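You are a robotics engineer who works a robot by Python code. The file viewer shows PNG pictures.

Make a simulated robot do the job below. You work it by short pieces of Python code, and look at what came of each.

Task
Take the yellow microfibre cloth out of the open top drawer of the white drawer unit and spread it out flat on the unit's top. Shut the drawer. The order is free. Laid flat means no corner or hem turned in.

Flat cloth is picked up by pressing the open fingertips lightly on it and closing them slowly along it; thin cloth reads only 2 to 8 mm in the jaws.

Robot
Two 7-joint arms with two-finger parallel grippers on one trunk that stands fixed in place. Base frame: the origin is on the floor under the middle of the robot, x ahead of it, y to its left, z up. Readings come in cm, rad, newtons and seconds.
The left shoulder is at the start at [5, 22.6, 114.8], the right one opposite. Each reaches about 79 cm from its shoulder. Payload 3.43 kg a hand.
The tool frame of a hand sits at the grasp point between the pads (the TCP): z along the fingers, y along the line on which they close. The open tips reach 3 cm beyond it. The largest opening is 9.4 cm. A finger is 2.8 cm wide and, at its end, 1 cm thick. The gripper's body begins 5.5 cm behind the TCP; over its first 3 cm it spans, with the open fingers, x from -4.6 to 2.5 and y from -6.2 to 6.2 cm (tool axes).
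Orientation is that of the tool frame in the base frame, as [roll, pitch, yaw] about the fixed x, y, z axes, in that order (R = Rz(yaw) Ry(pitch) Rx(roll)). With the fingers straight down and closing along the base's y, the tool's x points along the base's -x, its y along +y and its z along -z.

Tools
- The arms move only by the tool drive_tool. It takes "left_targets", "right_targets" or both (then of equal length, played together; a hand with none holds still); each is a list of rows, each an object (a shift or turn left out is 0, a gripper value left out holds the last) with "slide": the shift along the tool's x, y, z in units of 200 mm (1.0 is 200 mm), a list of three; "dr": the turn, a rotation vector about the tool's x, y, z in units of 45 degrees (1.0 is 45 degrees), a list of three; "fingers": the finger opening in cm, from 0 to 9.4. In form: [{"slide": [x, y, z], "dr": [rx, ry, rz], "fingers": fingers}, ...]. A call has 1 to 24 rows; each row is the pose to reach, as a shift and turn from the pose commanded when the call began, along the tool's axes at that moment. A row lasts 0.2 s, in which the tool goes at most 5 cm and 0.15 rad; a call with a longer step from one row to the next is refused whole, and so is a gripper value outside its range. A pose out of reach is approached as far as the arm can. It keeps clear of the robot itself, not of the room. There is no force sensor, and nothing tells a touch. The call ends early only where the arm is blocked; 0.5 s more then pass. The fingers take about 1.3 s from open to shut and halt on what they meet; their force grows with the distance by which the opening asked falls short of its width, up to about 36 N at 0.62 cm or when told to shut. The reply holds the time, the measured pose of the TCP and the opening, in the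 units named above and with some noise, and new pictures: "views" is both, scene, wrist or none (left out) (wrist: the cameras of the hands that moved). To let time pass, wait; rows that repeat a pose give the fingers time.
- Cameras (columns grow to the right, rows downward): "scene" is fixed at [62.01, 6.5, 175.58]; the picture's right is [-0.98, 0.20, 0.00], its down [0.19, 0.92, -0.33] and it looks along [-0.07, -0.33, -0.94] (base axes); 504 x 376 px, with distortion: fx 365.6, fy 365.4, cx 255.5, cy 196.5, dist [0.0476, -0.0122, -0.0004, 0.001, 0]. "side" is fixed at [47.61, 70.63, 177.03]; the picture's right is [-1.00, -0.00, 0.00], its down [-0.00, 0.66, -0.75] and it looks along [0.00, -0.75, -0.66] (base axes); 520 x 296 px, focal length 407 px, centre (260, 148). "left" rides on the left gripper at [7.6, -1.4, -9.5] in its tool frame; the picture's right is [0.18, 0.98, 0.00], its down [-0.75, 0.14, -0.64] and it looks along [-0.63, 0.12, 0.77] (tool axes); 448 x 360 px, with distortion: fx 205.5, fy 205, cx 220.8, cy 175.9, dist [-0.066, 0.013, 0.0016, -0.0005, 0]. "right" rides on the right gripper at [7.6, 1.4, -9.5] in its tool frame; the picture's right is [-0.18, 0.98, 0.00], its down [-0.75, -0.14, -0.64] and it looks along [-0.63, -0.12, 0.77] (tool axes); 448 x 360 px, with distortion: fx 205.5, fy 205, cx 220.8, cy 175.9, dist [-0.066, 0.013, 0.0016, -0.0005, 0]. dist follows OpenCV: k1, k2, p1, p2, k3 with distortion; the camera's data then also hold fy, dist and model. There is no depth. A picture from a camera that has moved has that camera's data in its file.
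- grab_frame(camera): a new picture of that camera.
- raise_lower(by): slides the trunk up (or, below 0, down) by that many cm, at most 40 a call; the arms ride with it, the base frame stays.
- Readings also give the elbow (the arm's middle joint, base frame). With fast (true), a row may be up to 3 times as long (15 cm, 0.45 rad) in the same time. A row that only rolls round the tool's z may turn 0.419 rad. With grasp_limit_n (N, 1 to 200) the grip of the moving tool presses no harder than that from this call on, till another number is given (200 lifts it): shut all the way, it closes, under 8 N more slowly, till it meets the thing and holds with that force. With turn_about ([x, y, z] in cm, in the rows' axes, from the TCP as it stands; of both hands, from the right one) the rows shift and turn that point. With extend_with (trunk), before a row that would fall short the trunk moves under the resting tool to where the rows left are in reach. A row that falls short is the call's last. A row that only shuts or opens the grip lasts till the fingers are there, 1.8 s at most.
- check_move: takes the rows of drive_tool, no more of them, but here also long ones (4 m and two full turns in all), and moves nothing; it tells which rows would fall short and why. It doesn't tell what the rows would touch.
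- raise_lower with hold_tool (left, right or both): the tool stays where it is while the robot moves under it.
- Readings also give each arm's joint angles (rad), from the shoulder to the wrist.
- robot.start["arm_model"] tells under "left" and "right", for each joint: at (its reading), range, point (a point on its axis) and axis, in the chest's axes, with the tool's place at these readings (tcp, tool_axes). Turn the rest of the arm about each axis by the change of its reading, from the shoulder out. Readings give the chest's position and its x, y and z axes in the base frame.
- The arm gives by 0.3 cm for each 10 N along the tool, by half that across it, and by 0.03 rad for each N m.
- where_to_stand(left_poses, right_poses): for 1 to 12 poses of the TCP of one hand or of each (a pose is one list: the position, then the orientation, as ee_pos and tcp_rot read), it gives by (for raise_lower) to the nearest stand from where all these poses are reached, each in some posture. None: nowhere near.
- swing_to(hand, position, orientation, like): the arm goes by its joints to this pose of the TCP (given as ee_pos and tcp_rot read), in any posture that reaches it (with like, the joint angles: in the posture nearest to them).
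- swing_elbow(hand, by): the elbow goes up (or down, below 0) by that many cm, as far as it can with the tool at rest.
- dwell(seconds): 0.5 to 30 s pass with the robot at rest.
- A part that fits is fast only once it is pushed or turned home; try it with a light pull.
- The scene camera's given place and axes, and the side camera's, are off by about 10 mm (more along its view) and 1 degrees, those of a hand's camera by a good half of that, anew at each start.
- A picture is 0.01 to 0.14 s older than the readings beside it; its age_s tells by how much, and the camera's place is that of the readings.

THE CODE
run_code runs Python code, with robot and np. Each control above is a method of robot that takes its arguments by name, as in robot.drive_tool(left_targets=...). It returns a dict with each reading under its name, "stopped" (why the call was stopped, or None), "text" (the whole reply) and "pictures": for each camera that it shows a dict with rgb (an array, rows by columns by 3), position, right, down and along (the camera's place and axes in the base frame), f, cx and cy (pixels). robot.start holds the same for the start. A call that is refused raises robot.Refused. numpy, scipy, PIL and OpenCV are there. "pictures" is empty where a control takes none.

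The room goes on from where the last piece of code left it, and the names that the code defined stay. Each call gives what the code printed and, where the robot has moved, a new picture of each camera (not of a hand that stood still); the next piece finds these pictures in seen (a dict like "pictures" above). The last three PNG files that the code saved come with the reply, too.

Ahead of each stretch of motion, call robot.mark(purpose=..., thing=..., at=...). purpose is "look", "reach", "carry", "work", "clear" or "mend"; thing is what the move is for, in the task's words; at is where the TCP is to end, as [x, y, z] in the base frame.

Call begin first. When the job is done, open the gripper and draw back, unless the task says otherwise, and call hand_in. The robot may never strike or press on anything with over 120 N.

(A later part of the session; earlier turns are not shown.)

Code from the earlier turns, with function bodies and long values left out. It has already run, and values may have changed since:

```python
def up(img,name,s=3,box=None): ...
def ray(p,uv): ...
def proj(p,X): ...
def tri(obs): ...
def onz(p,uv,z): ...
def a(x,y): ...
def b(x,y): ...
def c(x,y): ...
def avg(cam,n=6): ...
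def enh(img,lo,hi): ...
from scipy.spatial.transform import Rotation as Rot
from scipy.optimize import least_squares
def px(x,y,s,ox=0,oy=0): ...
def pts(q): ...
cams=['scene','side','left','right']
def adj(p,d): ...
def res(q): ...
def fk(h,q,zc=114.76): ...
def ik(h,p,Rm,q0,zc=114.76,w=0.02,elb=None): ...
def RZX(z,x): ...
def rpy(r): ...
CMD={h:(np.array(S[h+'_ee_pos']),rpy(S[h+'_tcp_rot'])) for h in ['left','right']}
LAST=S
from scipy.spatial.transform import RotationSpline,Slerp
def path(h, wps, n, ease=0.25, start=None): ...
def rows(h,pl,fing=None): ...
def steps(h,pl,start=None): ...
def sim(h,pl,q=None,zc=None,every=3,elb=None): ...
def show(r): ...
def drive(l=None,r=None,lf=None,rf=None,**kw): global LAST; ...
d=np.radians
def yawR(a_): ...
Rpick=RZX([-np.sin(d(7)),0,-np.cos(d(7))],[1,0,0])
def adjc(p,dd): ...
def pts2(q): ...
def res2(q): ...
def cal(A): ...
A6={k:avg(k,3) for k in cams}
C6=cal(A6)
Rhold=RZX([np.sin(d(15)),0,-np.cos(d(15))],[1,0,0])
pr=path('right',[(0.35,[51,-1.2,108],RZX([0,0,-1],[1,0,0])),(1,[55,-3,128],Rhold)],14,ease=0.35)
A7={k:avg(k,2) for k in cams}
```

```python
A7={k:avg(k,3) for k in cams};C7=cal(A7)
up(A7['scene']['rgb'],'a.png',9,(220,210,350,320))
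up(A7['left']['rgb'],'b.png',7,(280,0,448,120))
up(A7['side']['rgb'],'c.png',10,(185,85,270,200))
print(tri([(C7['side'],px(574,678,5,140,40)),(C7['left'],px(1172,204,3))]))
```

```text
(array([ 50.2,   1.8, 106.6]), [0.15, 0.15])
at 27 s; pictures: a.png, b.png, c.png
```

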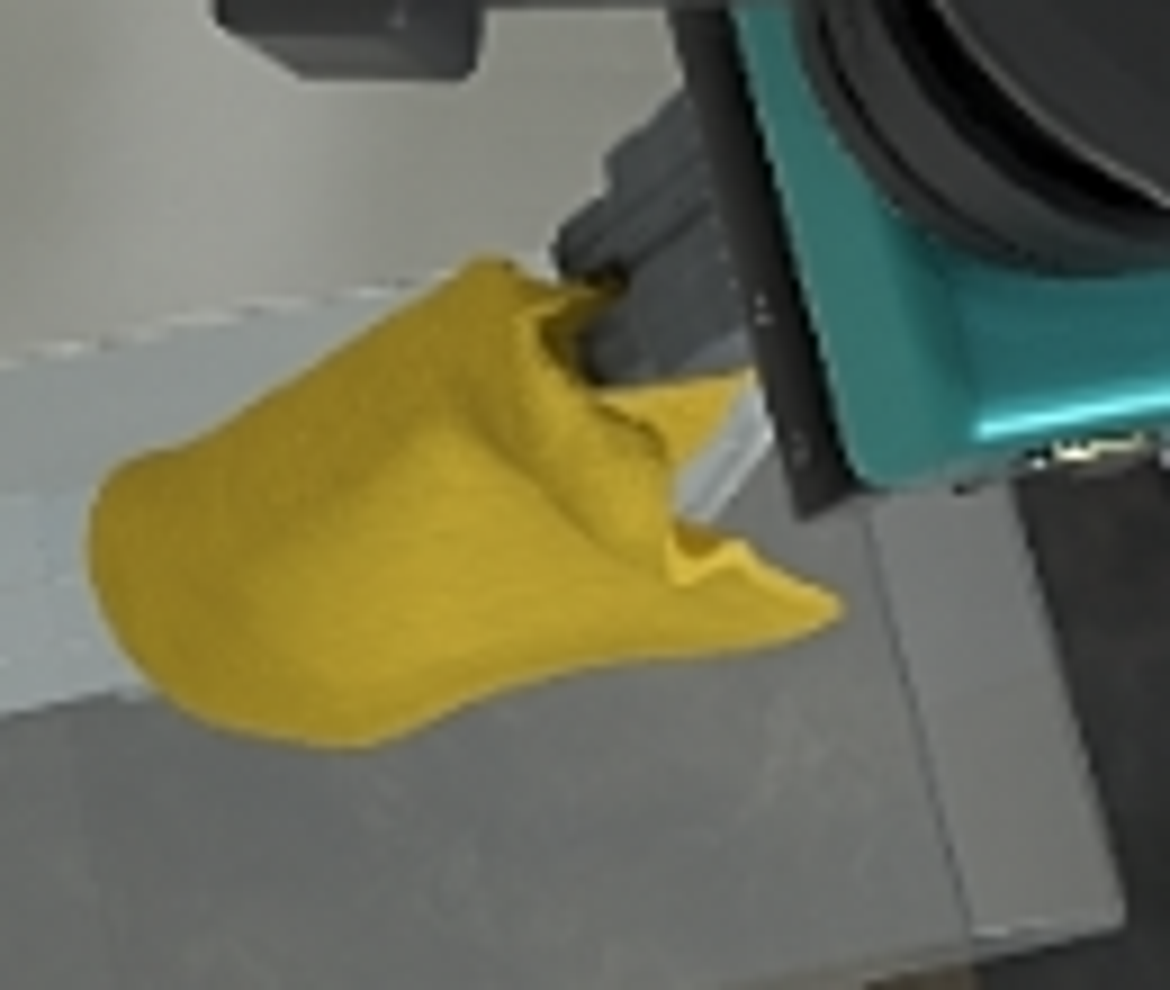

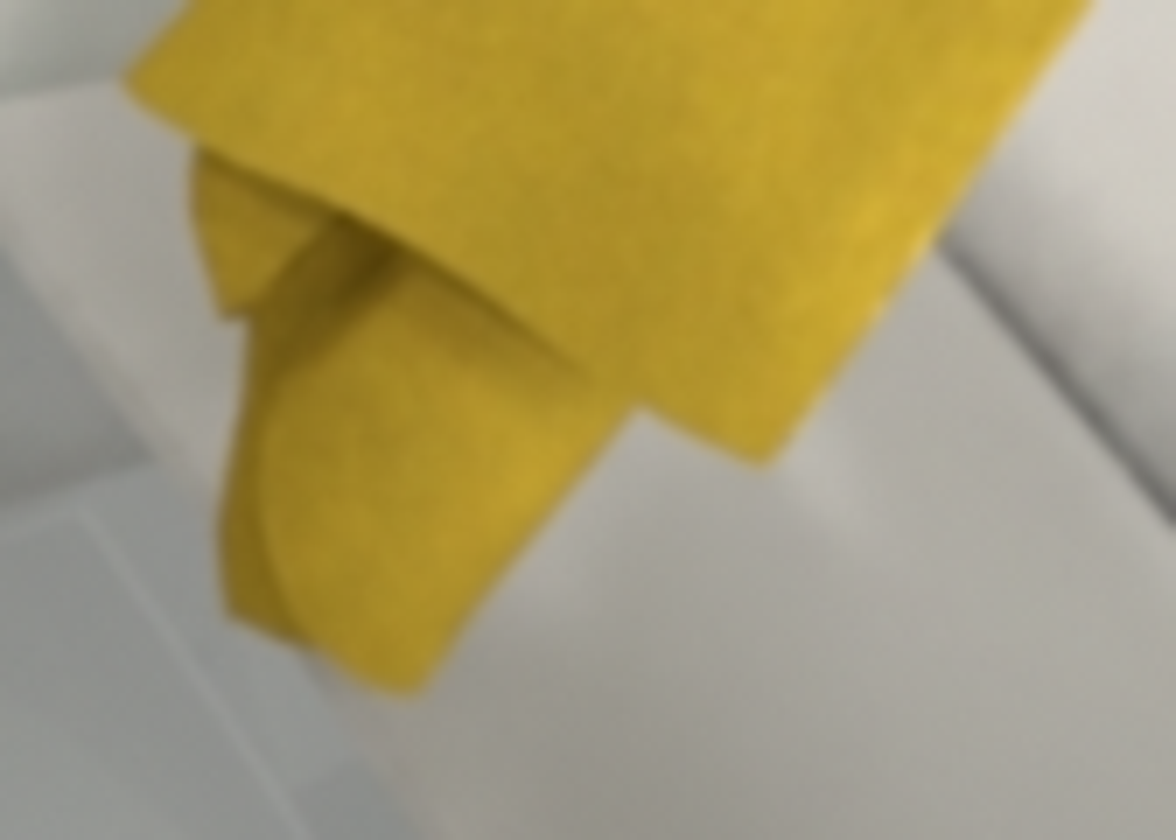

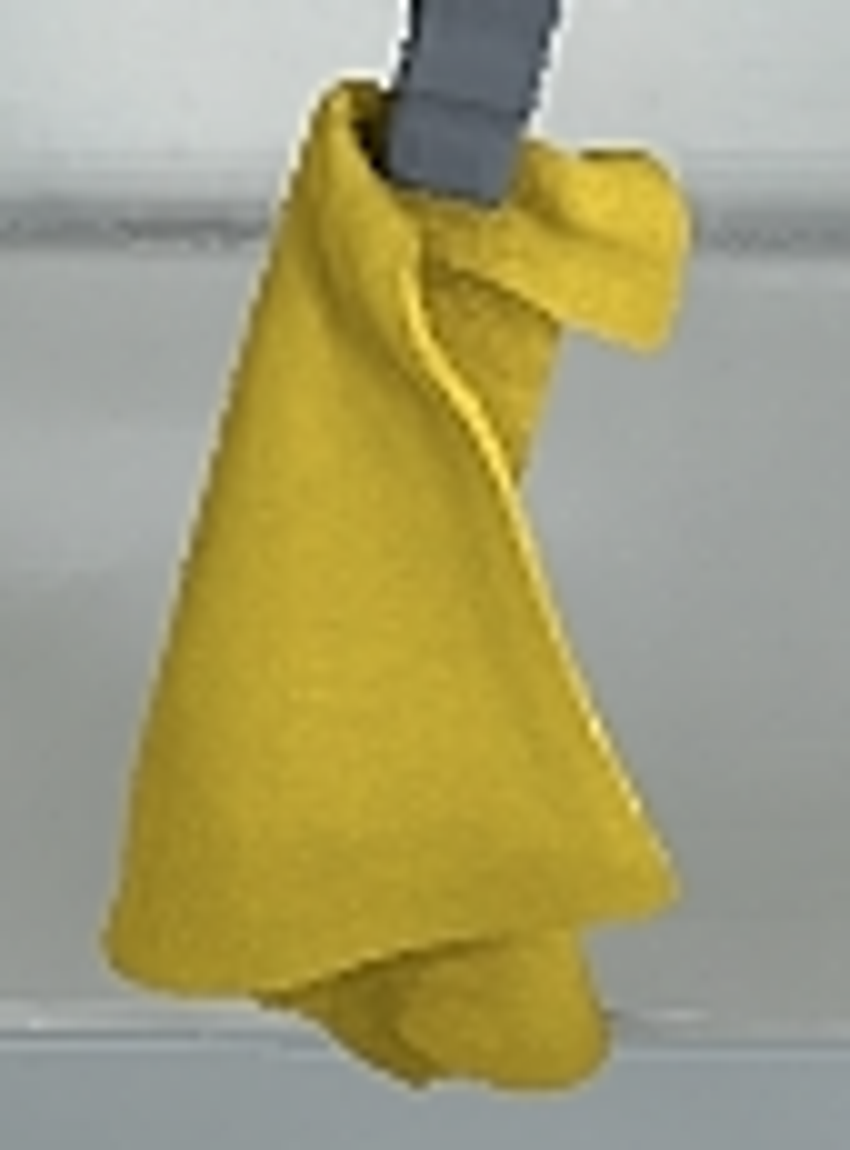

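```python
sP=lambda x,y:(C7['scene'],px(x,y,9,220,210));lP=lambda x,y:(C7['left'],px(x,y,7,280,0));dP=lambda x,y:(C7['side'],px(x,y,10,185,85))
print('corner',tri([sP(847,607),lP(765,470),dP(682,905)]))
def match(o,cam,poly):
    oo,v=ray(*o);poly=np.array(poly,float)
    pp=np.concatenate([np.linspace(a_,b_,30) for a_,b_ in zip(poly,poly[1:])])
    best=min(((tri([o,cam(*q)])[1][0],i) for i,q in enumerate(pp)))
    return tri([o,cam(*pp[best[1]])])
hemS=[(682,905),(600,740),(510,490),(470,410),(415,330),(410,250)]
for q in [(850,360),(940,238),(1020,110),(1090,5)]:print('hem',match(lP(*q),dP,hemS))
botS=[(682,905),(580,925),(450,945),(350,975),(260,998),(160,990),(105,950)]
for q in [(640,403),(500,312),(350,212),(200,148)]:print('bottom',match(lP(*q),dP,botS))
print('bottom scene',[match(sP(*q),dP,botS) for q in [(760,645),(600,665),(480,700),(360,748)]])
print('low',tri([lP(410,698),dP(560,1090)]),tri([lP(228,610),dP(420,1088)]))
```

```text
corner (array([ 50.6,   0.6, 105.7]), [0.17, 0.21, 0.19])
hem (array([ 52.4,  -4.6, 105. ]), [0.0, 0.0])
hem (array([ 52.9,  -4.8, 106.6]), [0.0, 0.0])
hem (array([ 50.2,   7.2, 112.3]), [0.03, 0.03])
hem (array([ 50.2,   8.1, 113.2]), [0.04, 0.04])
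bottom (array([ 52.6,   1. , 105.4]), [0.01, 0.01])
bottom (array([ 55.2,   0.9, 104.5]), [0.0, 0.0])
bottom (array([ 58. ,   1.4, 104. ]), [0.01, 0.01])
bottom (array([ 61.3,   1.2, 102.6]), [0.0, 0.0])
bottom scene [(array([ 52.3,   0.8, 105.2]), [0.01, 0.01]), (array([ 55.6,   0.5, 104. ]), [0.01, 0.01]), (array([ 58.2,   0.6, 103.2]), [0.01, 0.01]), (array([ 60.9,   1.1, 102.5]), [0.01, 0.01])]
low (array([53.3, -2.3, 96.2]), [0.93, 0.93]) (array([58.4, -6. , 91.1]), [0.02, 0.02])
at 27 s; pictures: none, as the robot has not moved
```

```python
Rg=RZX([np.cos(d(10)),-np.sin(d(10)),0.05],[0,0,1])
pg=np.array([50.5,1.2,107.1]);pre=pg-Rg[:,2]*6.5
pl=path('left',[(0.6,[43.5,7.5,106.6],Slerp([0,1],Rot.from_matrix([CMD['left'][1],Rg]))(0.7).as_matrix()),(1,pre,Rg)],12,ease=0.3)
print(steps('left',pl),pre);q=sim('left',pl,every=3)
print(robot.check_move(left_targets=rows('left',pl))['text'])
robot.mark(purpose='reach',thing='yellow microfibre cloth, second corner',at=pg.tolist())
r=drive(l=pl,lf=4.2,views='none')
A8={k:avg(k,2) for k in cams};C8=cal(A8)
up(A8['left']['rgb'],'a.png',4,(60,0,400,260))
up(A8['side']['rgb'],'b.png',7,(170,80,340,230))
up(A8['scene']['rgb'],'c.png',7,(220,200,400,340))
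```

```text
(np.float64(2.61), 0.092) [ 44.1067362    2.3273049  106.77540549]
2 [ 45.8  16.  106.2] q [ 1.7   1.21 -1.72  2.39 -2.54  0.78  1.14] e0.00 elb [ 18.  50. 116.] wr [ 31.  24. 114.]
5 [ 43.7   9.2 106.5] q [ 1.69  0.86 -1.75  2.49 -2.86  1.27  1.56] e2.36 elb [ 26.  44. 117.] wr [ 27.  15. 114.]
8 [ 43.6   4.4 106.7] q [ 2.38 -0.12 -2.56  2.4  -2.86  1.59  2.82] e0.00 elb [ 27.  18. 135.] wr [ 25.   9. 107.]
11 [ 44.1   2.3 106.8] q [ 2.31 -0.2  -2.51  2.3  -2.78  1.7   2.82] e0.00 elb [ 28.  15. 134.] wr [ 25.   6. 106.]
left hand would fall short: row 5, 6, 7, 8, 9, 10, 11, 12 (row 5: joint 4, 5 at its end (1 is at the shoulder); short by 0.9 cm and 0.035 rad; another posture of the arm reaches the last pose; with extend_with the robot looks for a place from which the rows are in reach)
t 28.2 stopped None chest [0.06, -0.04, 114.89]
left [44.47, 12.19, 106.42] err [ 0.36  9.86 -0.36] rot err [ 0.134  0.347 -0.226] w 4.21 elb [21.21, 47.66, 109.59] q [1.23, 1.038, -1.326, 2.48, -2.864, 1.084, 1.241]
right [54.96, -2.99, 128.11] err [-0.04  0.01  0.11] rot err [-0.004 -0.     0.005] w 0.44 elb [28.5, -18.38, 133.51] q [2.258, -0.072, -1.831, 0.571, -1.103, 1.78, 0.632]
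at 29 s; pictures: scene, left, side, a.png, b.png, c.png
```

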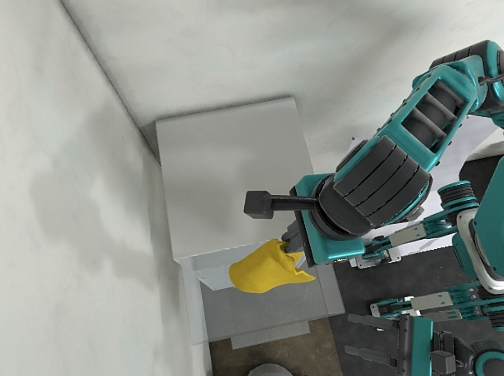

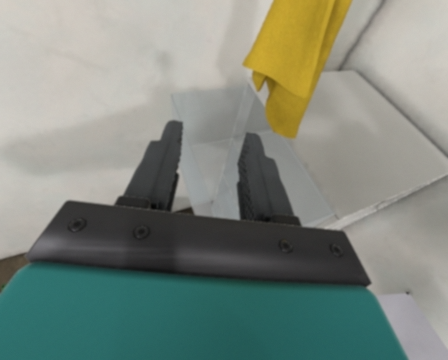

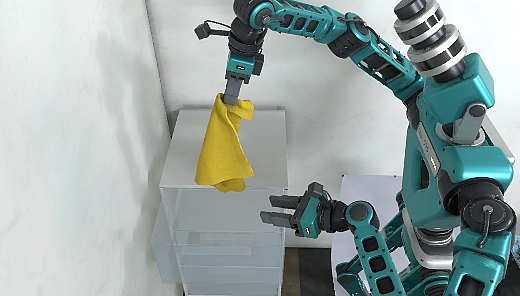

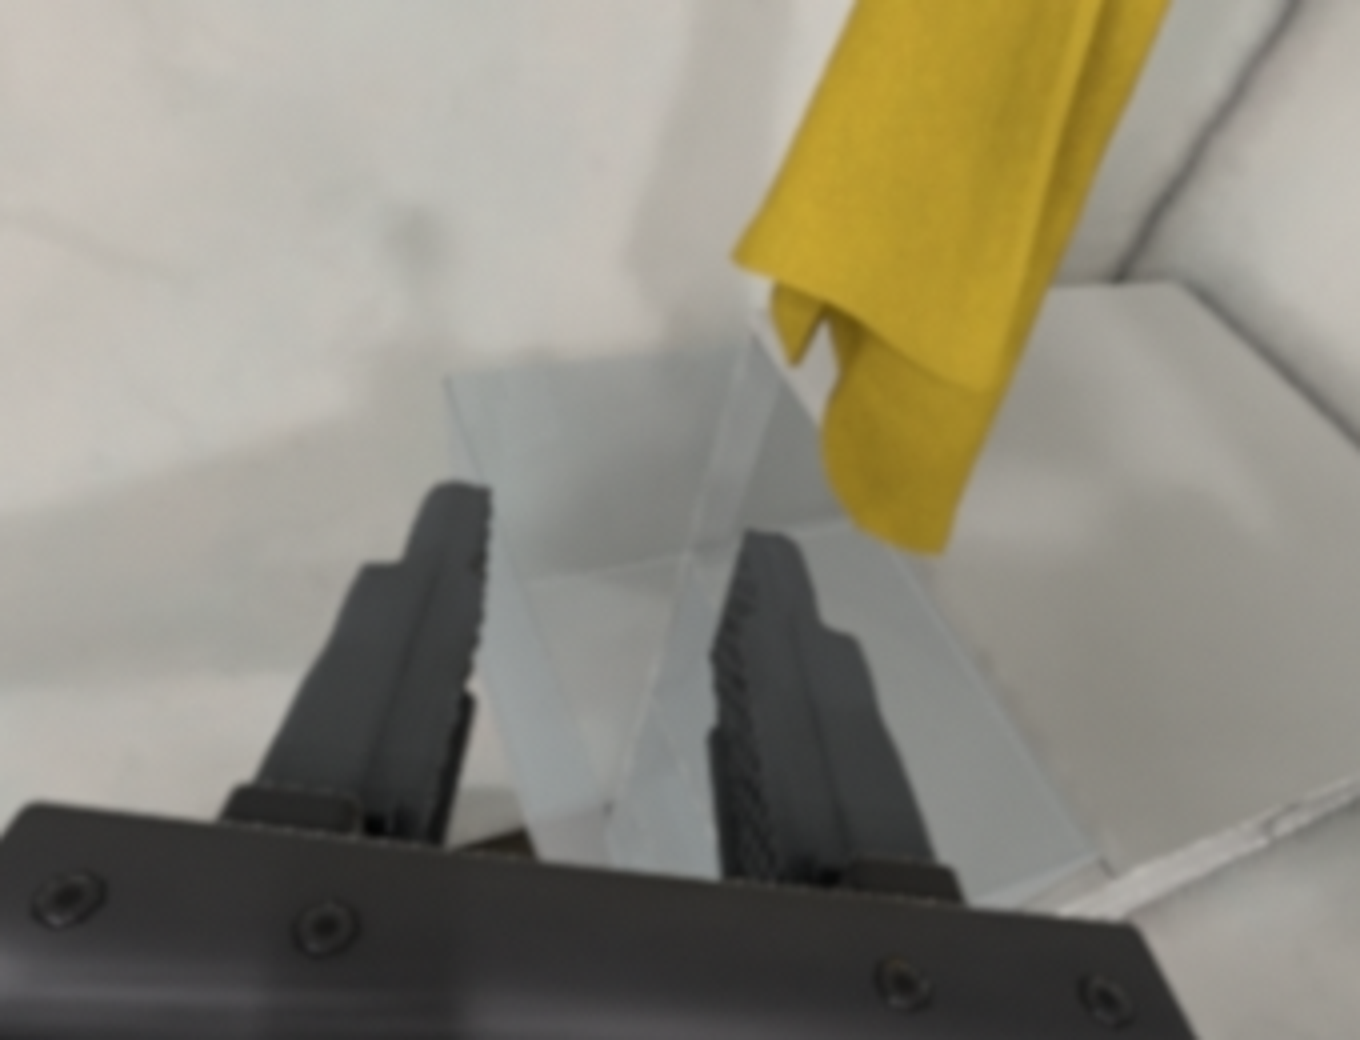

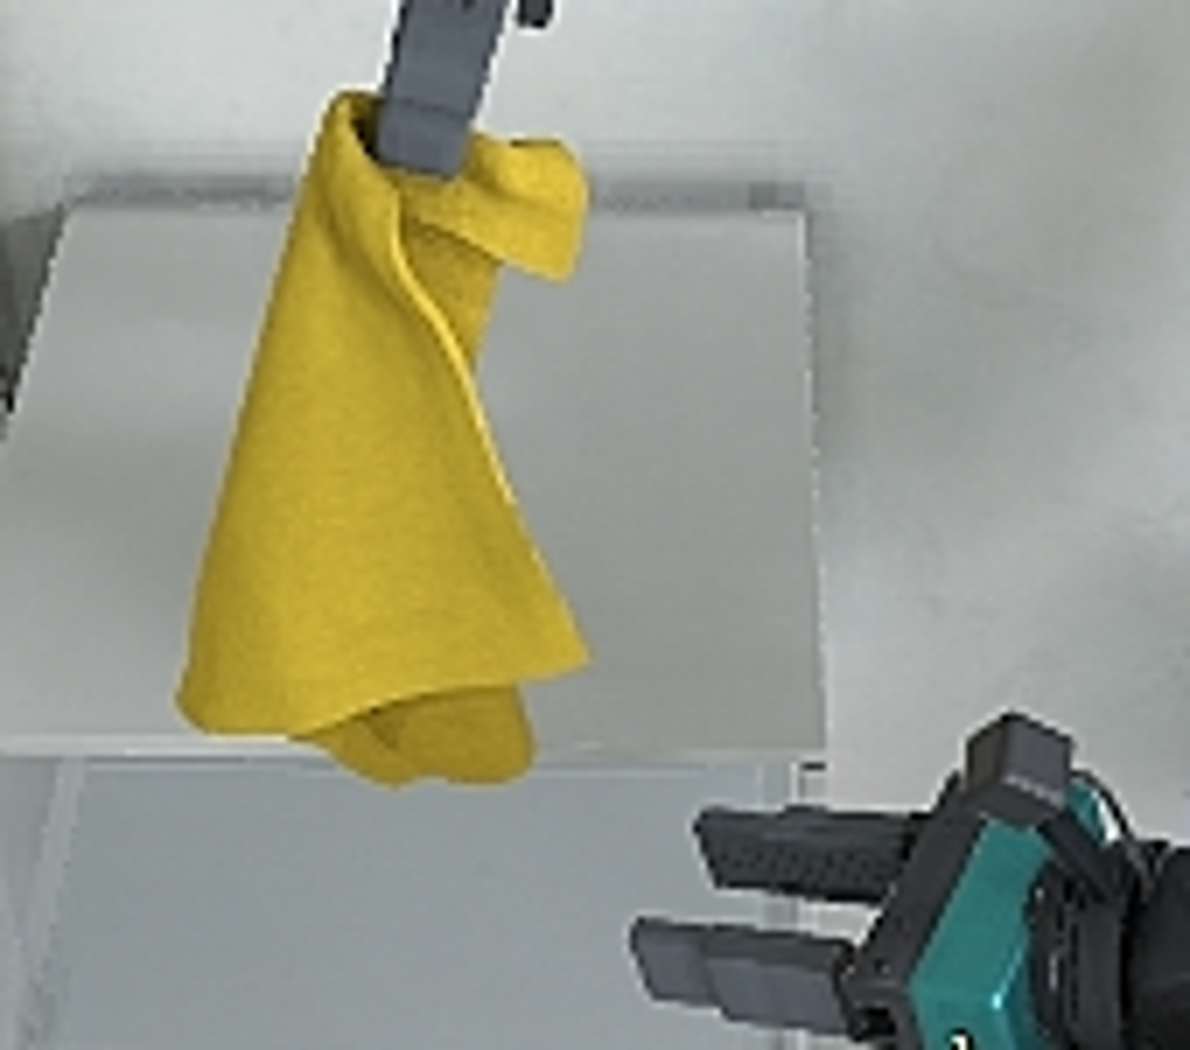

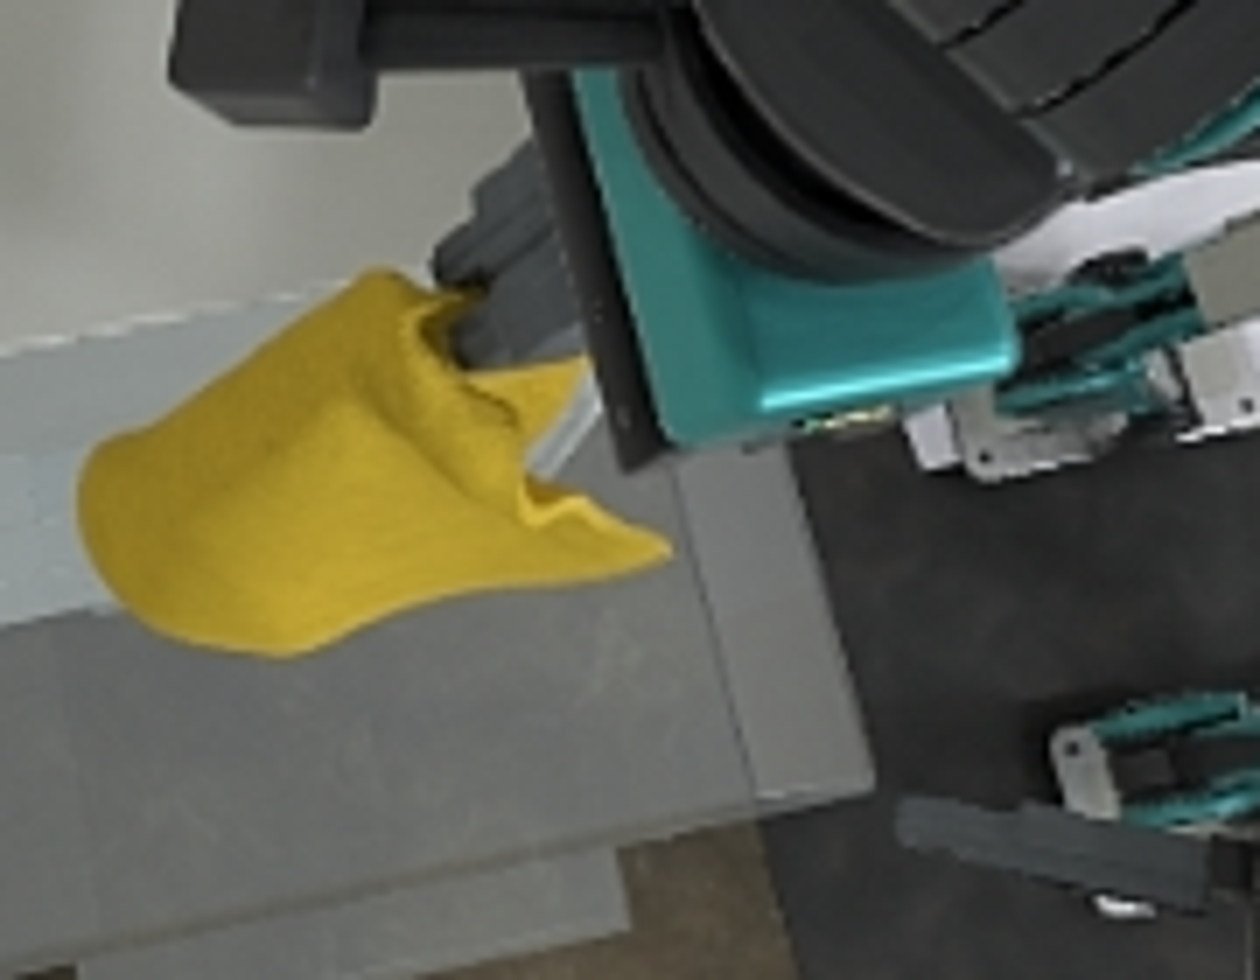

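```python
def sync(h):CMD[h]=(np.array(LAST[h+'_ee_pos']),rpy(LAST[h+'_tcp_rot']))
print(LAST['text'])
sync('left')
def dirv(az,el):return np.array([np.cos(d(el))*np.cos(d(az)),np.cos(d(el))*np.sin(d(az)),np.sin(d(el))])
def ik_sw(h,p,Rm,sw,q0,zc=114.76):
    sgn=1 if h=='left' else -1
    sh=np.array([5,22.56*sgn,zc]);w=p-19*Rm[:,2];u=(w-sh)/np.linalg.norm(w-sh)
    upv=np.array([0,0,1.])-u*u[2];upv/=np.linalg.norm(upv);out=np.cross(upv,u)*sgn
    n=-np.sin(d(sw))*out+np.cos(d(sw))*upv;e_=np.cos(d(sw))*out+np.sin(d(sw))*upv
    def f(q):
        a_,b_,P=fk(h,q,zc);v=P[3]-sh
        return np.r_[a_-p,20*Rot.from_matrix(b_@Rm.T).as_rotvec(),10*np.arctan2(v@n,v@e_)]
    s=least_squares(f,q0);return s.x,np.linalg.norm(s.fun),fk(h,s.x,zc)[2][3]
ql=np.array(LAST['left_joint angles'])
for az,el in [(-10,0),(-30,0),(-30,-15),(-45,-15),(-20,-25),(-35,-25)]:
    Rm=RZX(dirv(az,el),[0,0,1])
    for p in [pg-6*Rm[:,2],pg]:
        print(az,el,p.round(0),[(sw,ik_sw('left',p,Rm,sw,ql)[0][3:7].round(2).tolist()) for sw in (10,35,60)])
```

```text
time_s: 28.2
left_ee_pos: [44.47, 12.19, 106.42]
left_tcp_rot: [-3.05, -1.249, -0.496]
left_gripper_width: 4.21
left_joint angles: [1.23, 1.038, -1.326, 2.48, -2.864, 1.084, 1.241]
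left_elbow: [21.21, 47.66, 109.59]
left hand out of reach, approached as far as the arm can: row 5 (row 5: joint 4, 5 at its end (1 is at the shoulder); short by 0.9 cm and 0.035 rad)
right_ee_pos: [54.96, -2.99, 128.11]
right_tcp_rot: [3.137, -0.262, 0.006]
right_gripper_width: 0.44
right_joint angles: [2.258, -0.072, -1.831, 0.571, -1.103, 1.78, 0.632]
right_elbow: [28.5, -18.38, 133.51]
left joints allow a turn about the tool's z of: [4.189, -2.967]
trunk travel left (down, up): [-17.5, 9.2]
chest position: [0.06, -0.04, 114.89]
chest axes: [[1.0, 0.0, 0.0002], [0.0, 1.0, 0.0002], [-0.0002, -0.0002, 1.0]]
-10 0 [ 45.   2. 107.] [(10, [2.3, -3.29, 1.74, 1.84]), (35, [2.3, -3.06, 1.75, 2.25]), (60, [2.3, -2.83, 1.67, 2.64])]
-10 0 [ 50.   1. 107.] [(10, [2.1, -3.28, 1.53, 1.83]), (35, [2.1, -3.08, 1.55, 2.22]), (60, [2.1, -2.89, 1.49, 2.59])]
-30 0 [ 45.   4. 107.] [(10, [2.36, -3.49, 1.12, 1.86]), (35, [2.36, -3.49, 1.26, 2.27]), (60, [2.36, -3.44, 1.39, 2.67])]
-30 0 [ 50.   1. 107.] [(10, [2.14, -3.45, 1.02, 1.88]), (35, [2.14, -3.44, 1.14, 2.3]), (60, [2.14, -3.39, 1.24, 2.7])]
-30 -15 [ 45.   4. 109.] [(10, [2.37, -2.92, 1.03, 1.63]), (35, [2.37, -3.04, 0.96, 2.11]), (60, [2.37, -3.18, 0.95, 2.61])]
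-30 -15 [ 50.   1. 107.] [(10, [2.14, -2.95, 0.95, 1.62]), (35, [2.14, -3.05, 0.89, 2.11]), (60, [2.14, -3.17, 0.88, 2.61])]
-45 -15 [ 46.   5. 109.] [(10, [2.27, -2.89, 0.53, 1.47]), (35, [2.27, -3.43, 0.53, 2.28]), (60, [2.27, -3.76, 0.72, 2.9])]
-45 -15 [ 50.   1. 107.] [(10, [2.08, -2.94, 0.53, 1.5]), (35, [2.08, -3.39, 0.54, 2.27]), (60, [2.08, -3.69, 0.69, 2.88])]
-20 -25 [ 45.   3. 110.] [(10, [2.31, -2.56, 1.3, 1.58]), (35, [2.31, -2.53, 1.07, 1.94]), (60, [2.31, -2.6, 0.85, 2.35])]
-20 -25 [ 50.   1. 107.] [(10, [2.1, -2.64, 1.18, 1.55]), (35, [2.1, -2.61, 0.98, 1.93]), (60, [2.1, -2.67, 0.8, 2.36])]
-35 -25 [ 46.   4. 110.] [(10, [2.29, -2.51, 0.87, 1.35]), (35, [2.29, -2.7, 0.66, 1.85]), (60, [2.29, -3.11, 0.56, 2.55])]
-35 -25 [ 50.   1. 107.] [(10, [2.09, -2.58, 0.82, 1.35]), (35, [2.09, -2.76, 0.64, 1.87]), (60, [2.09, -3.12, 0.56, 2.54])]
at 29 s; pictures: none, as the robot has not moved
```

```python
cor=tri([(C8['left'],px(992,392,4,60,0)),(C8['side'],px(592,662,7,170,80)),(C8['scene'],px(675,549,7,220,200))]);print(cor)
print(CMD['left'][1][:,2])
Rg=RZX(dirv(-14,-23),[0,0,1])
# grasp: finger centre line 1.9 cm up the hem from the corner, tips 2.7 cm in
pg=cor[0]+Rg[:,0]*1.9-Rg[:,2]*0.3;pre=pg-Rg[:,2]*5.5
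print(pg,pre)
pl=path('left',[(1,pre,Rg)],7,ease=0.35)
print(steps('left',pl))
pl2=path('left',[(1,pg,Rg)],4,start=pl[-1])
t=robot.check_move(left_targets=rows('left',pl+pl2))['text'];print(t)
if t.startswith('every row'):
    robot.mark(purpose='reach',thing='yellow microfibre cloth, second corner',at=pg.tolist())
    r=drive(l=pl,lf=4.2,views='none')
    A9={k:avg(k,2) for k in cams};C9=cal(A9)
    up(A9['left']['rgb'],'a.png',4,(60,0,400,260))
    up(A9['side']['rgb'],'b.png',7,(170,80,340,230))
    up(A9['scene']['rgb'],'c.png',7,(220,200,400,340))
```

```text
(array([ 50.2,   0.7, 106.1]), [0.03, 0.05, 0.03])
[ 0.87437956 -0.36914729 -0.31494548]
[ 50.65238844   0.58720689 107.96617856] [ 45.73999785   1.81200343 110.11519977]
(np.float64(2.1), 0.035)
every row is in reach
t 30.9 stopped None chest [0.01, 0.02, 114.72]
left [45.79, 1.88, 109.98] err [ 0.05  0.07 -0.14] rot err [ 0.002 -0.     0.003] w 4.21 elb [32.84, 34.53, 110.7] q [1.395, 0.461, -1.307, 2.26, -2.749, 1.637, 1.333]
right [54.98, -2.96, 128.15] err [-0.02  0.04  0.15] rot err [-0.004  0.002  0.005] w 0.44 elb [28.27, -18.41, 133.59] q [2.258, -0.075, -1.829, 0.565, -1.103, 1.782, 0.628]
at 32 s; pictures: scene, left, side, a.png, b.png, c.png
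```

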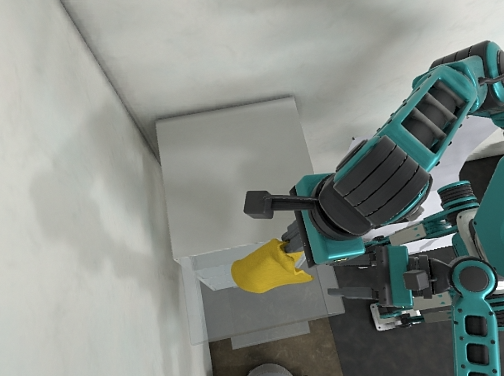

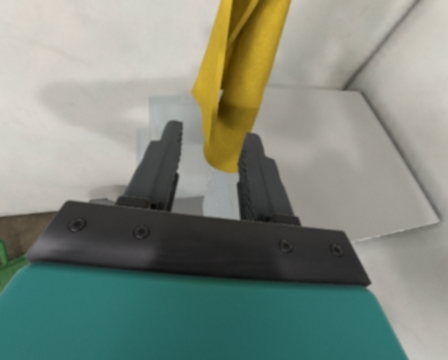

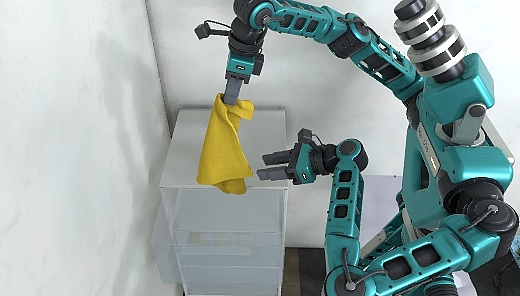

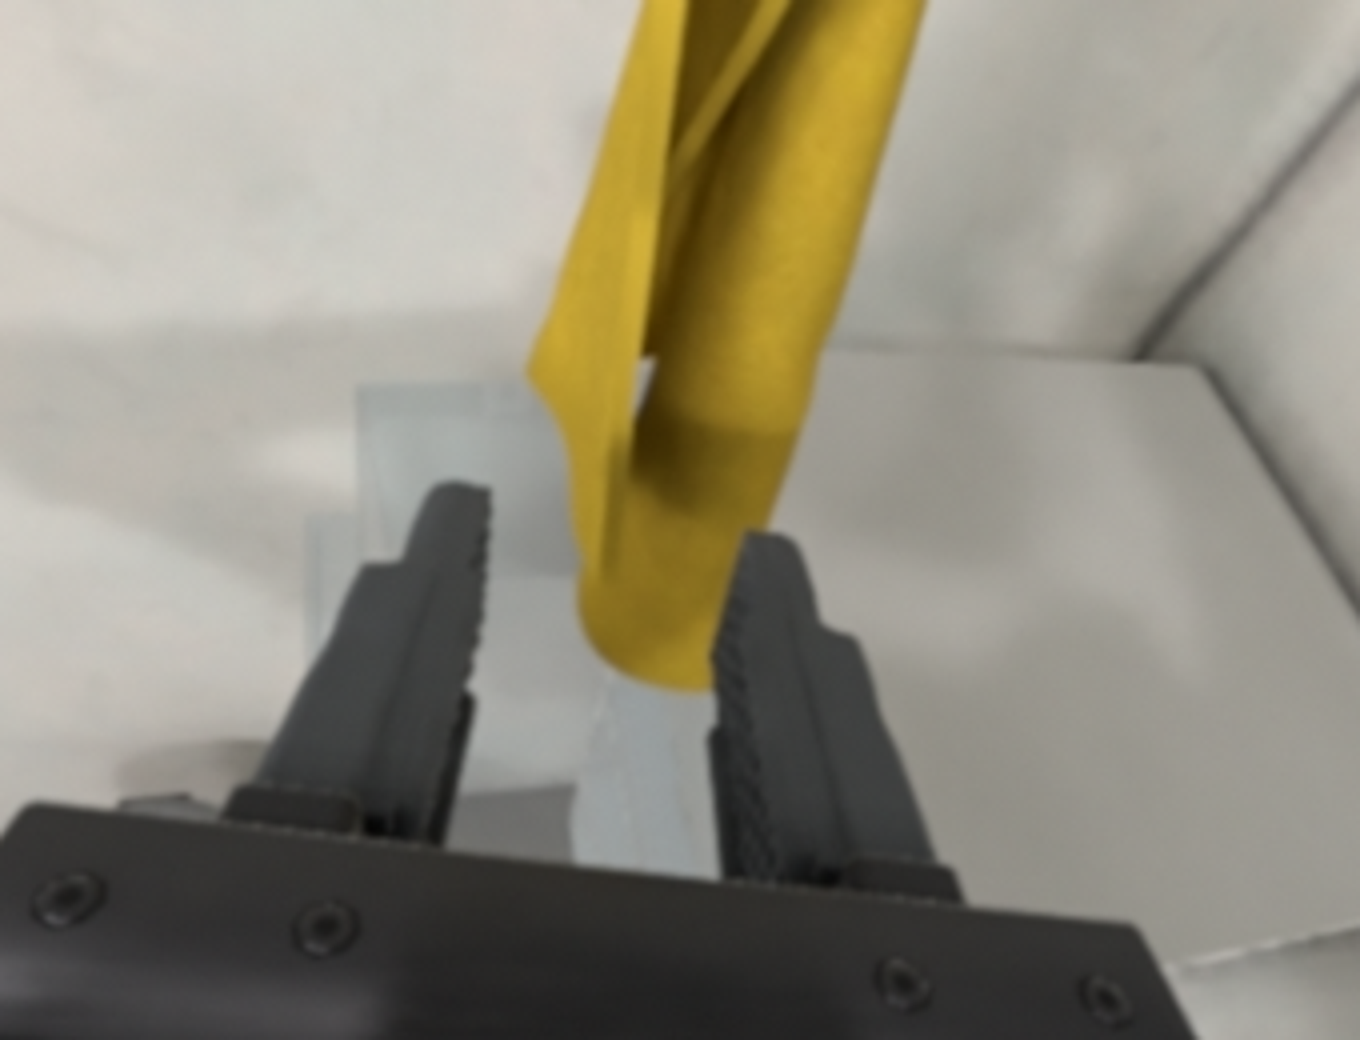

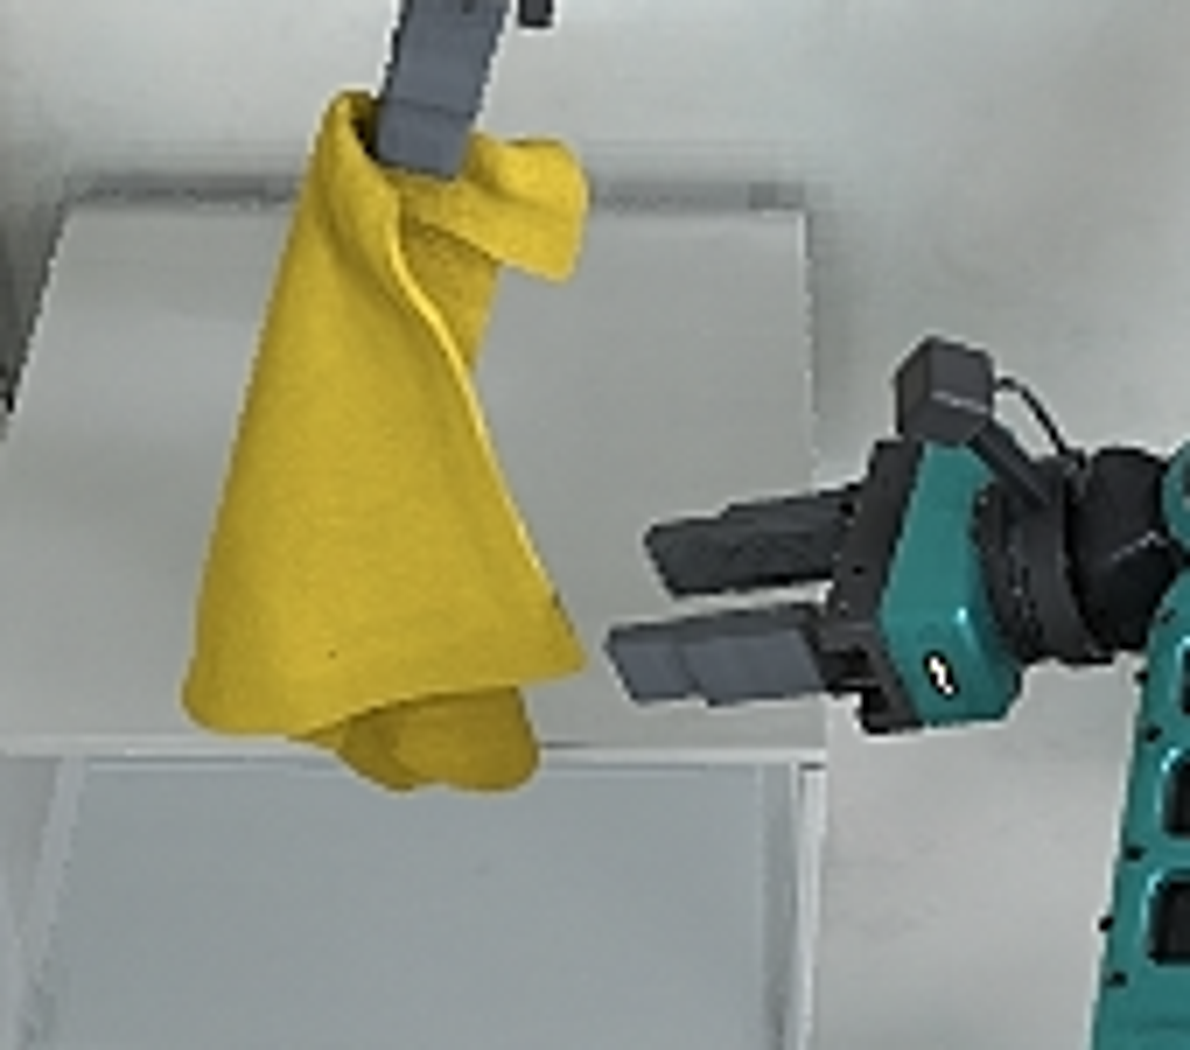

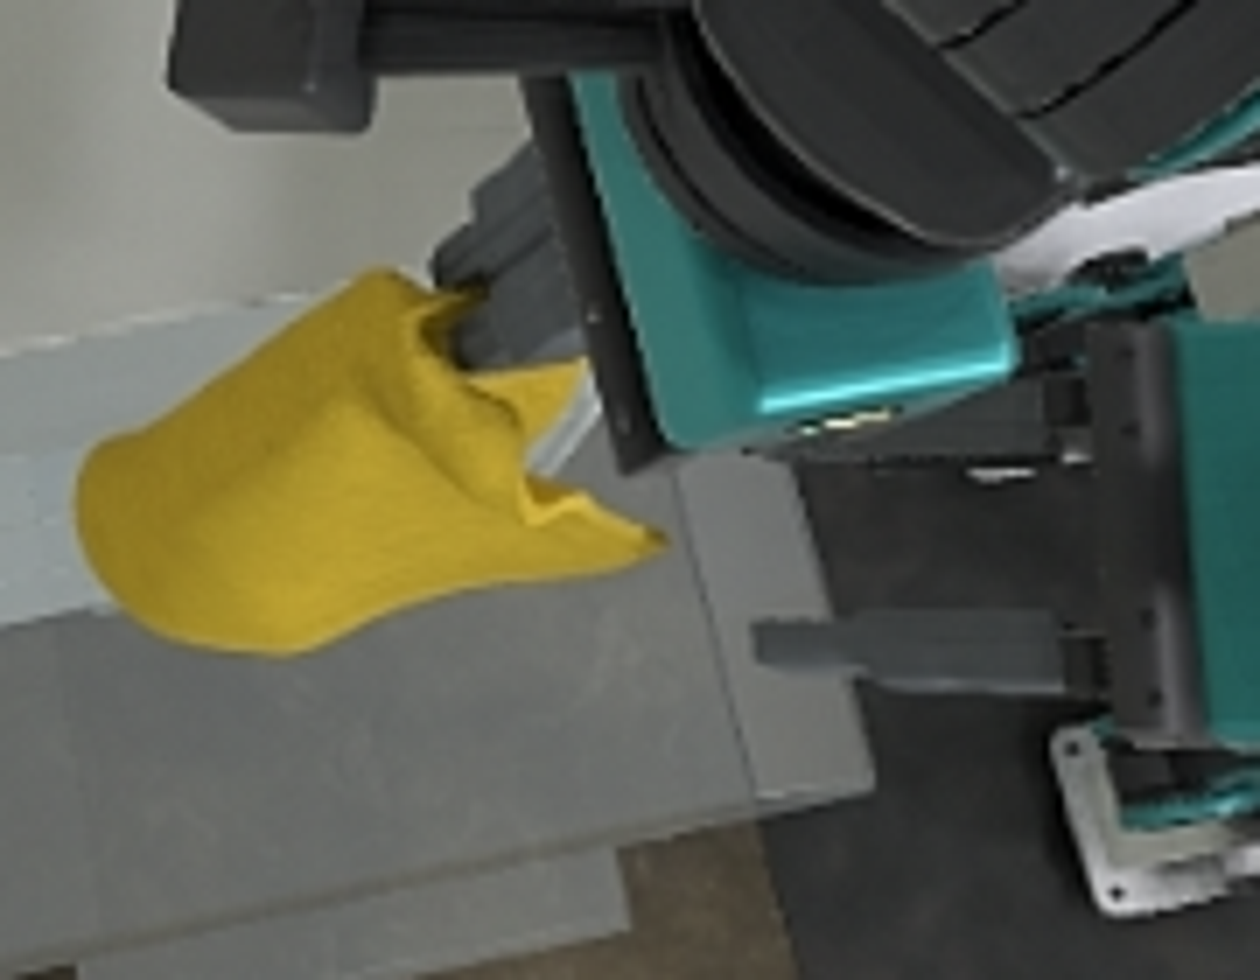

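```python
pg2=pg+np.array([0.1,0.15,-0.1])
pl=path('left',[(1,pg2,Rg)],4,ease=0.3)
pl+= [pl[-1]]*2
r=drive(l=pl,lf=[3.6,3.2,3.2,3.2,3.2,0],views='none')
A10={k:avg(k,2) for k in cams};C10=cal(A10)
up(A10['left']['rgb'],'a.png',4,(60,0,400,260))
up(A10['side']['rgb'],'b.png',7,(170,80,340,230))
up(A10['scene']['rgb'],'c.png',7,(220,200,400,340))
```

```text
t 33.5 stopped None chest [0.01, 0.02, 114.72]
left [50.76, 0.83, 107.73] err [ 0.01  0.09 -0.14] rot err [ 0.002 -0.     0.001] w 0.68 elb [32.55, 34.04, 108.99] q [1.354, 0.442, -1.339, 2.08, -2.808, 1.47, 1.288]
right [54.99, -2.97, 128.15] err [-0.01  0.03  0.15] rot err [-0.004  0.002  0.005] w 0.44 elb [28.27, -18.41, 133.59] q [2.258, -0.075, -1.829, 0.565, -1.103, 1.782, 0.628]
at 35 s; pictures: scene, left, side, a.png, b.png, c.png
```

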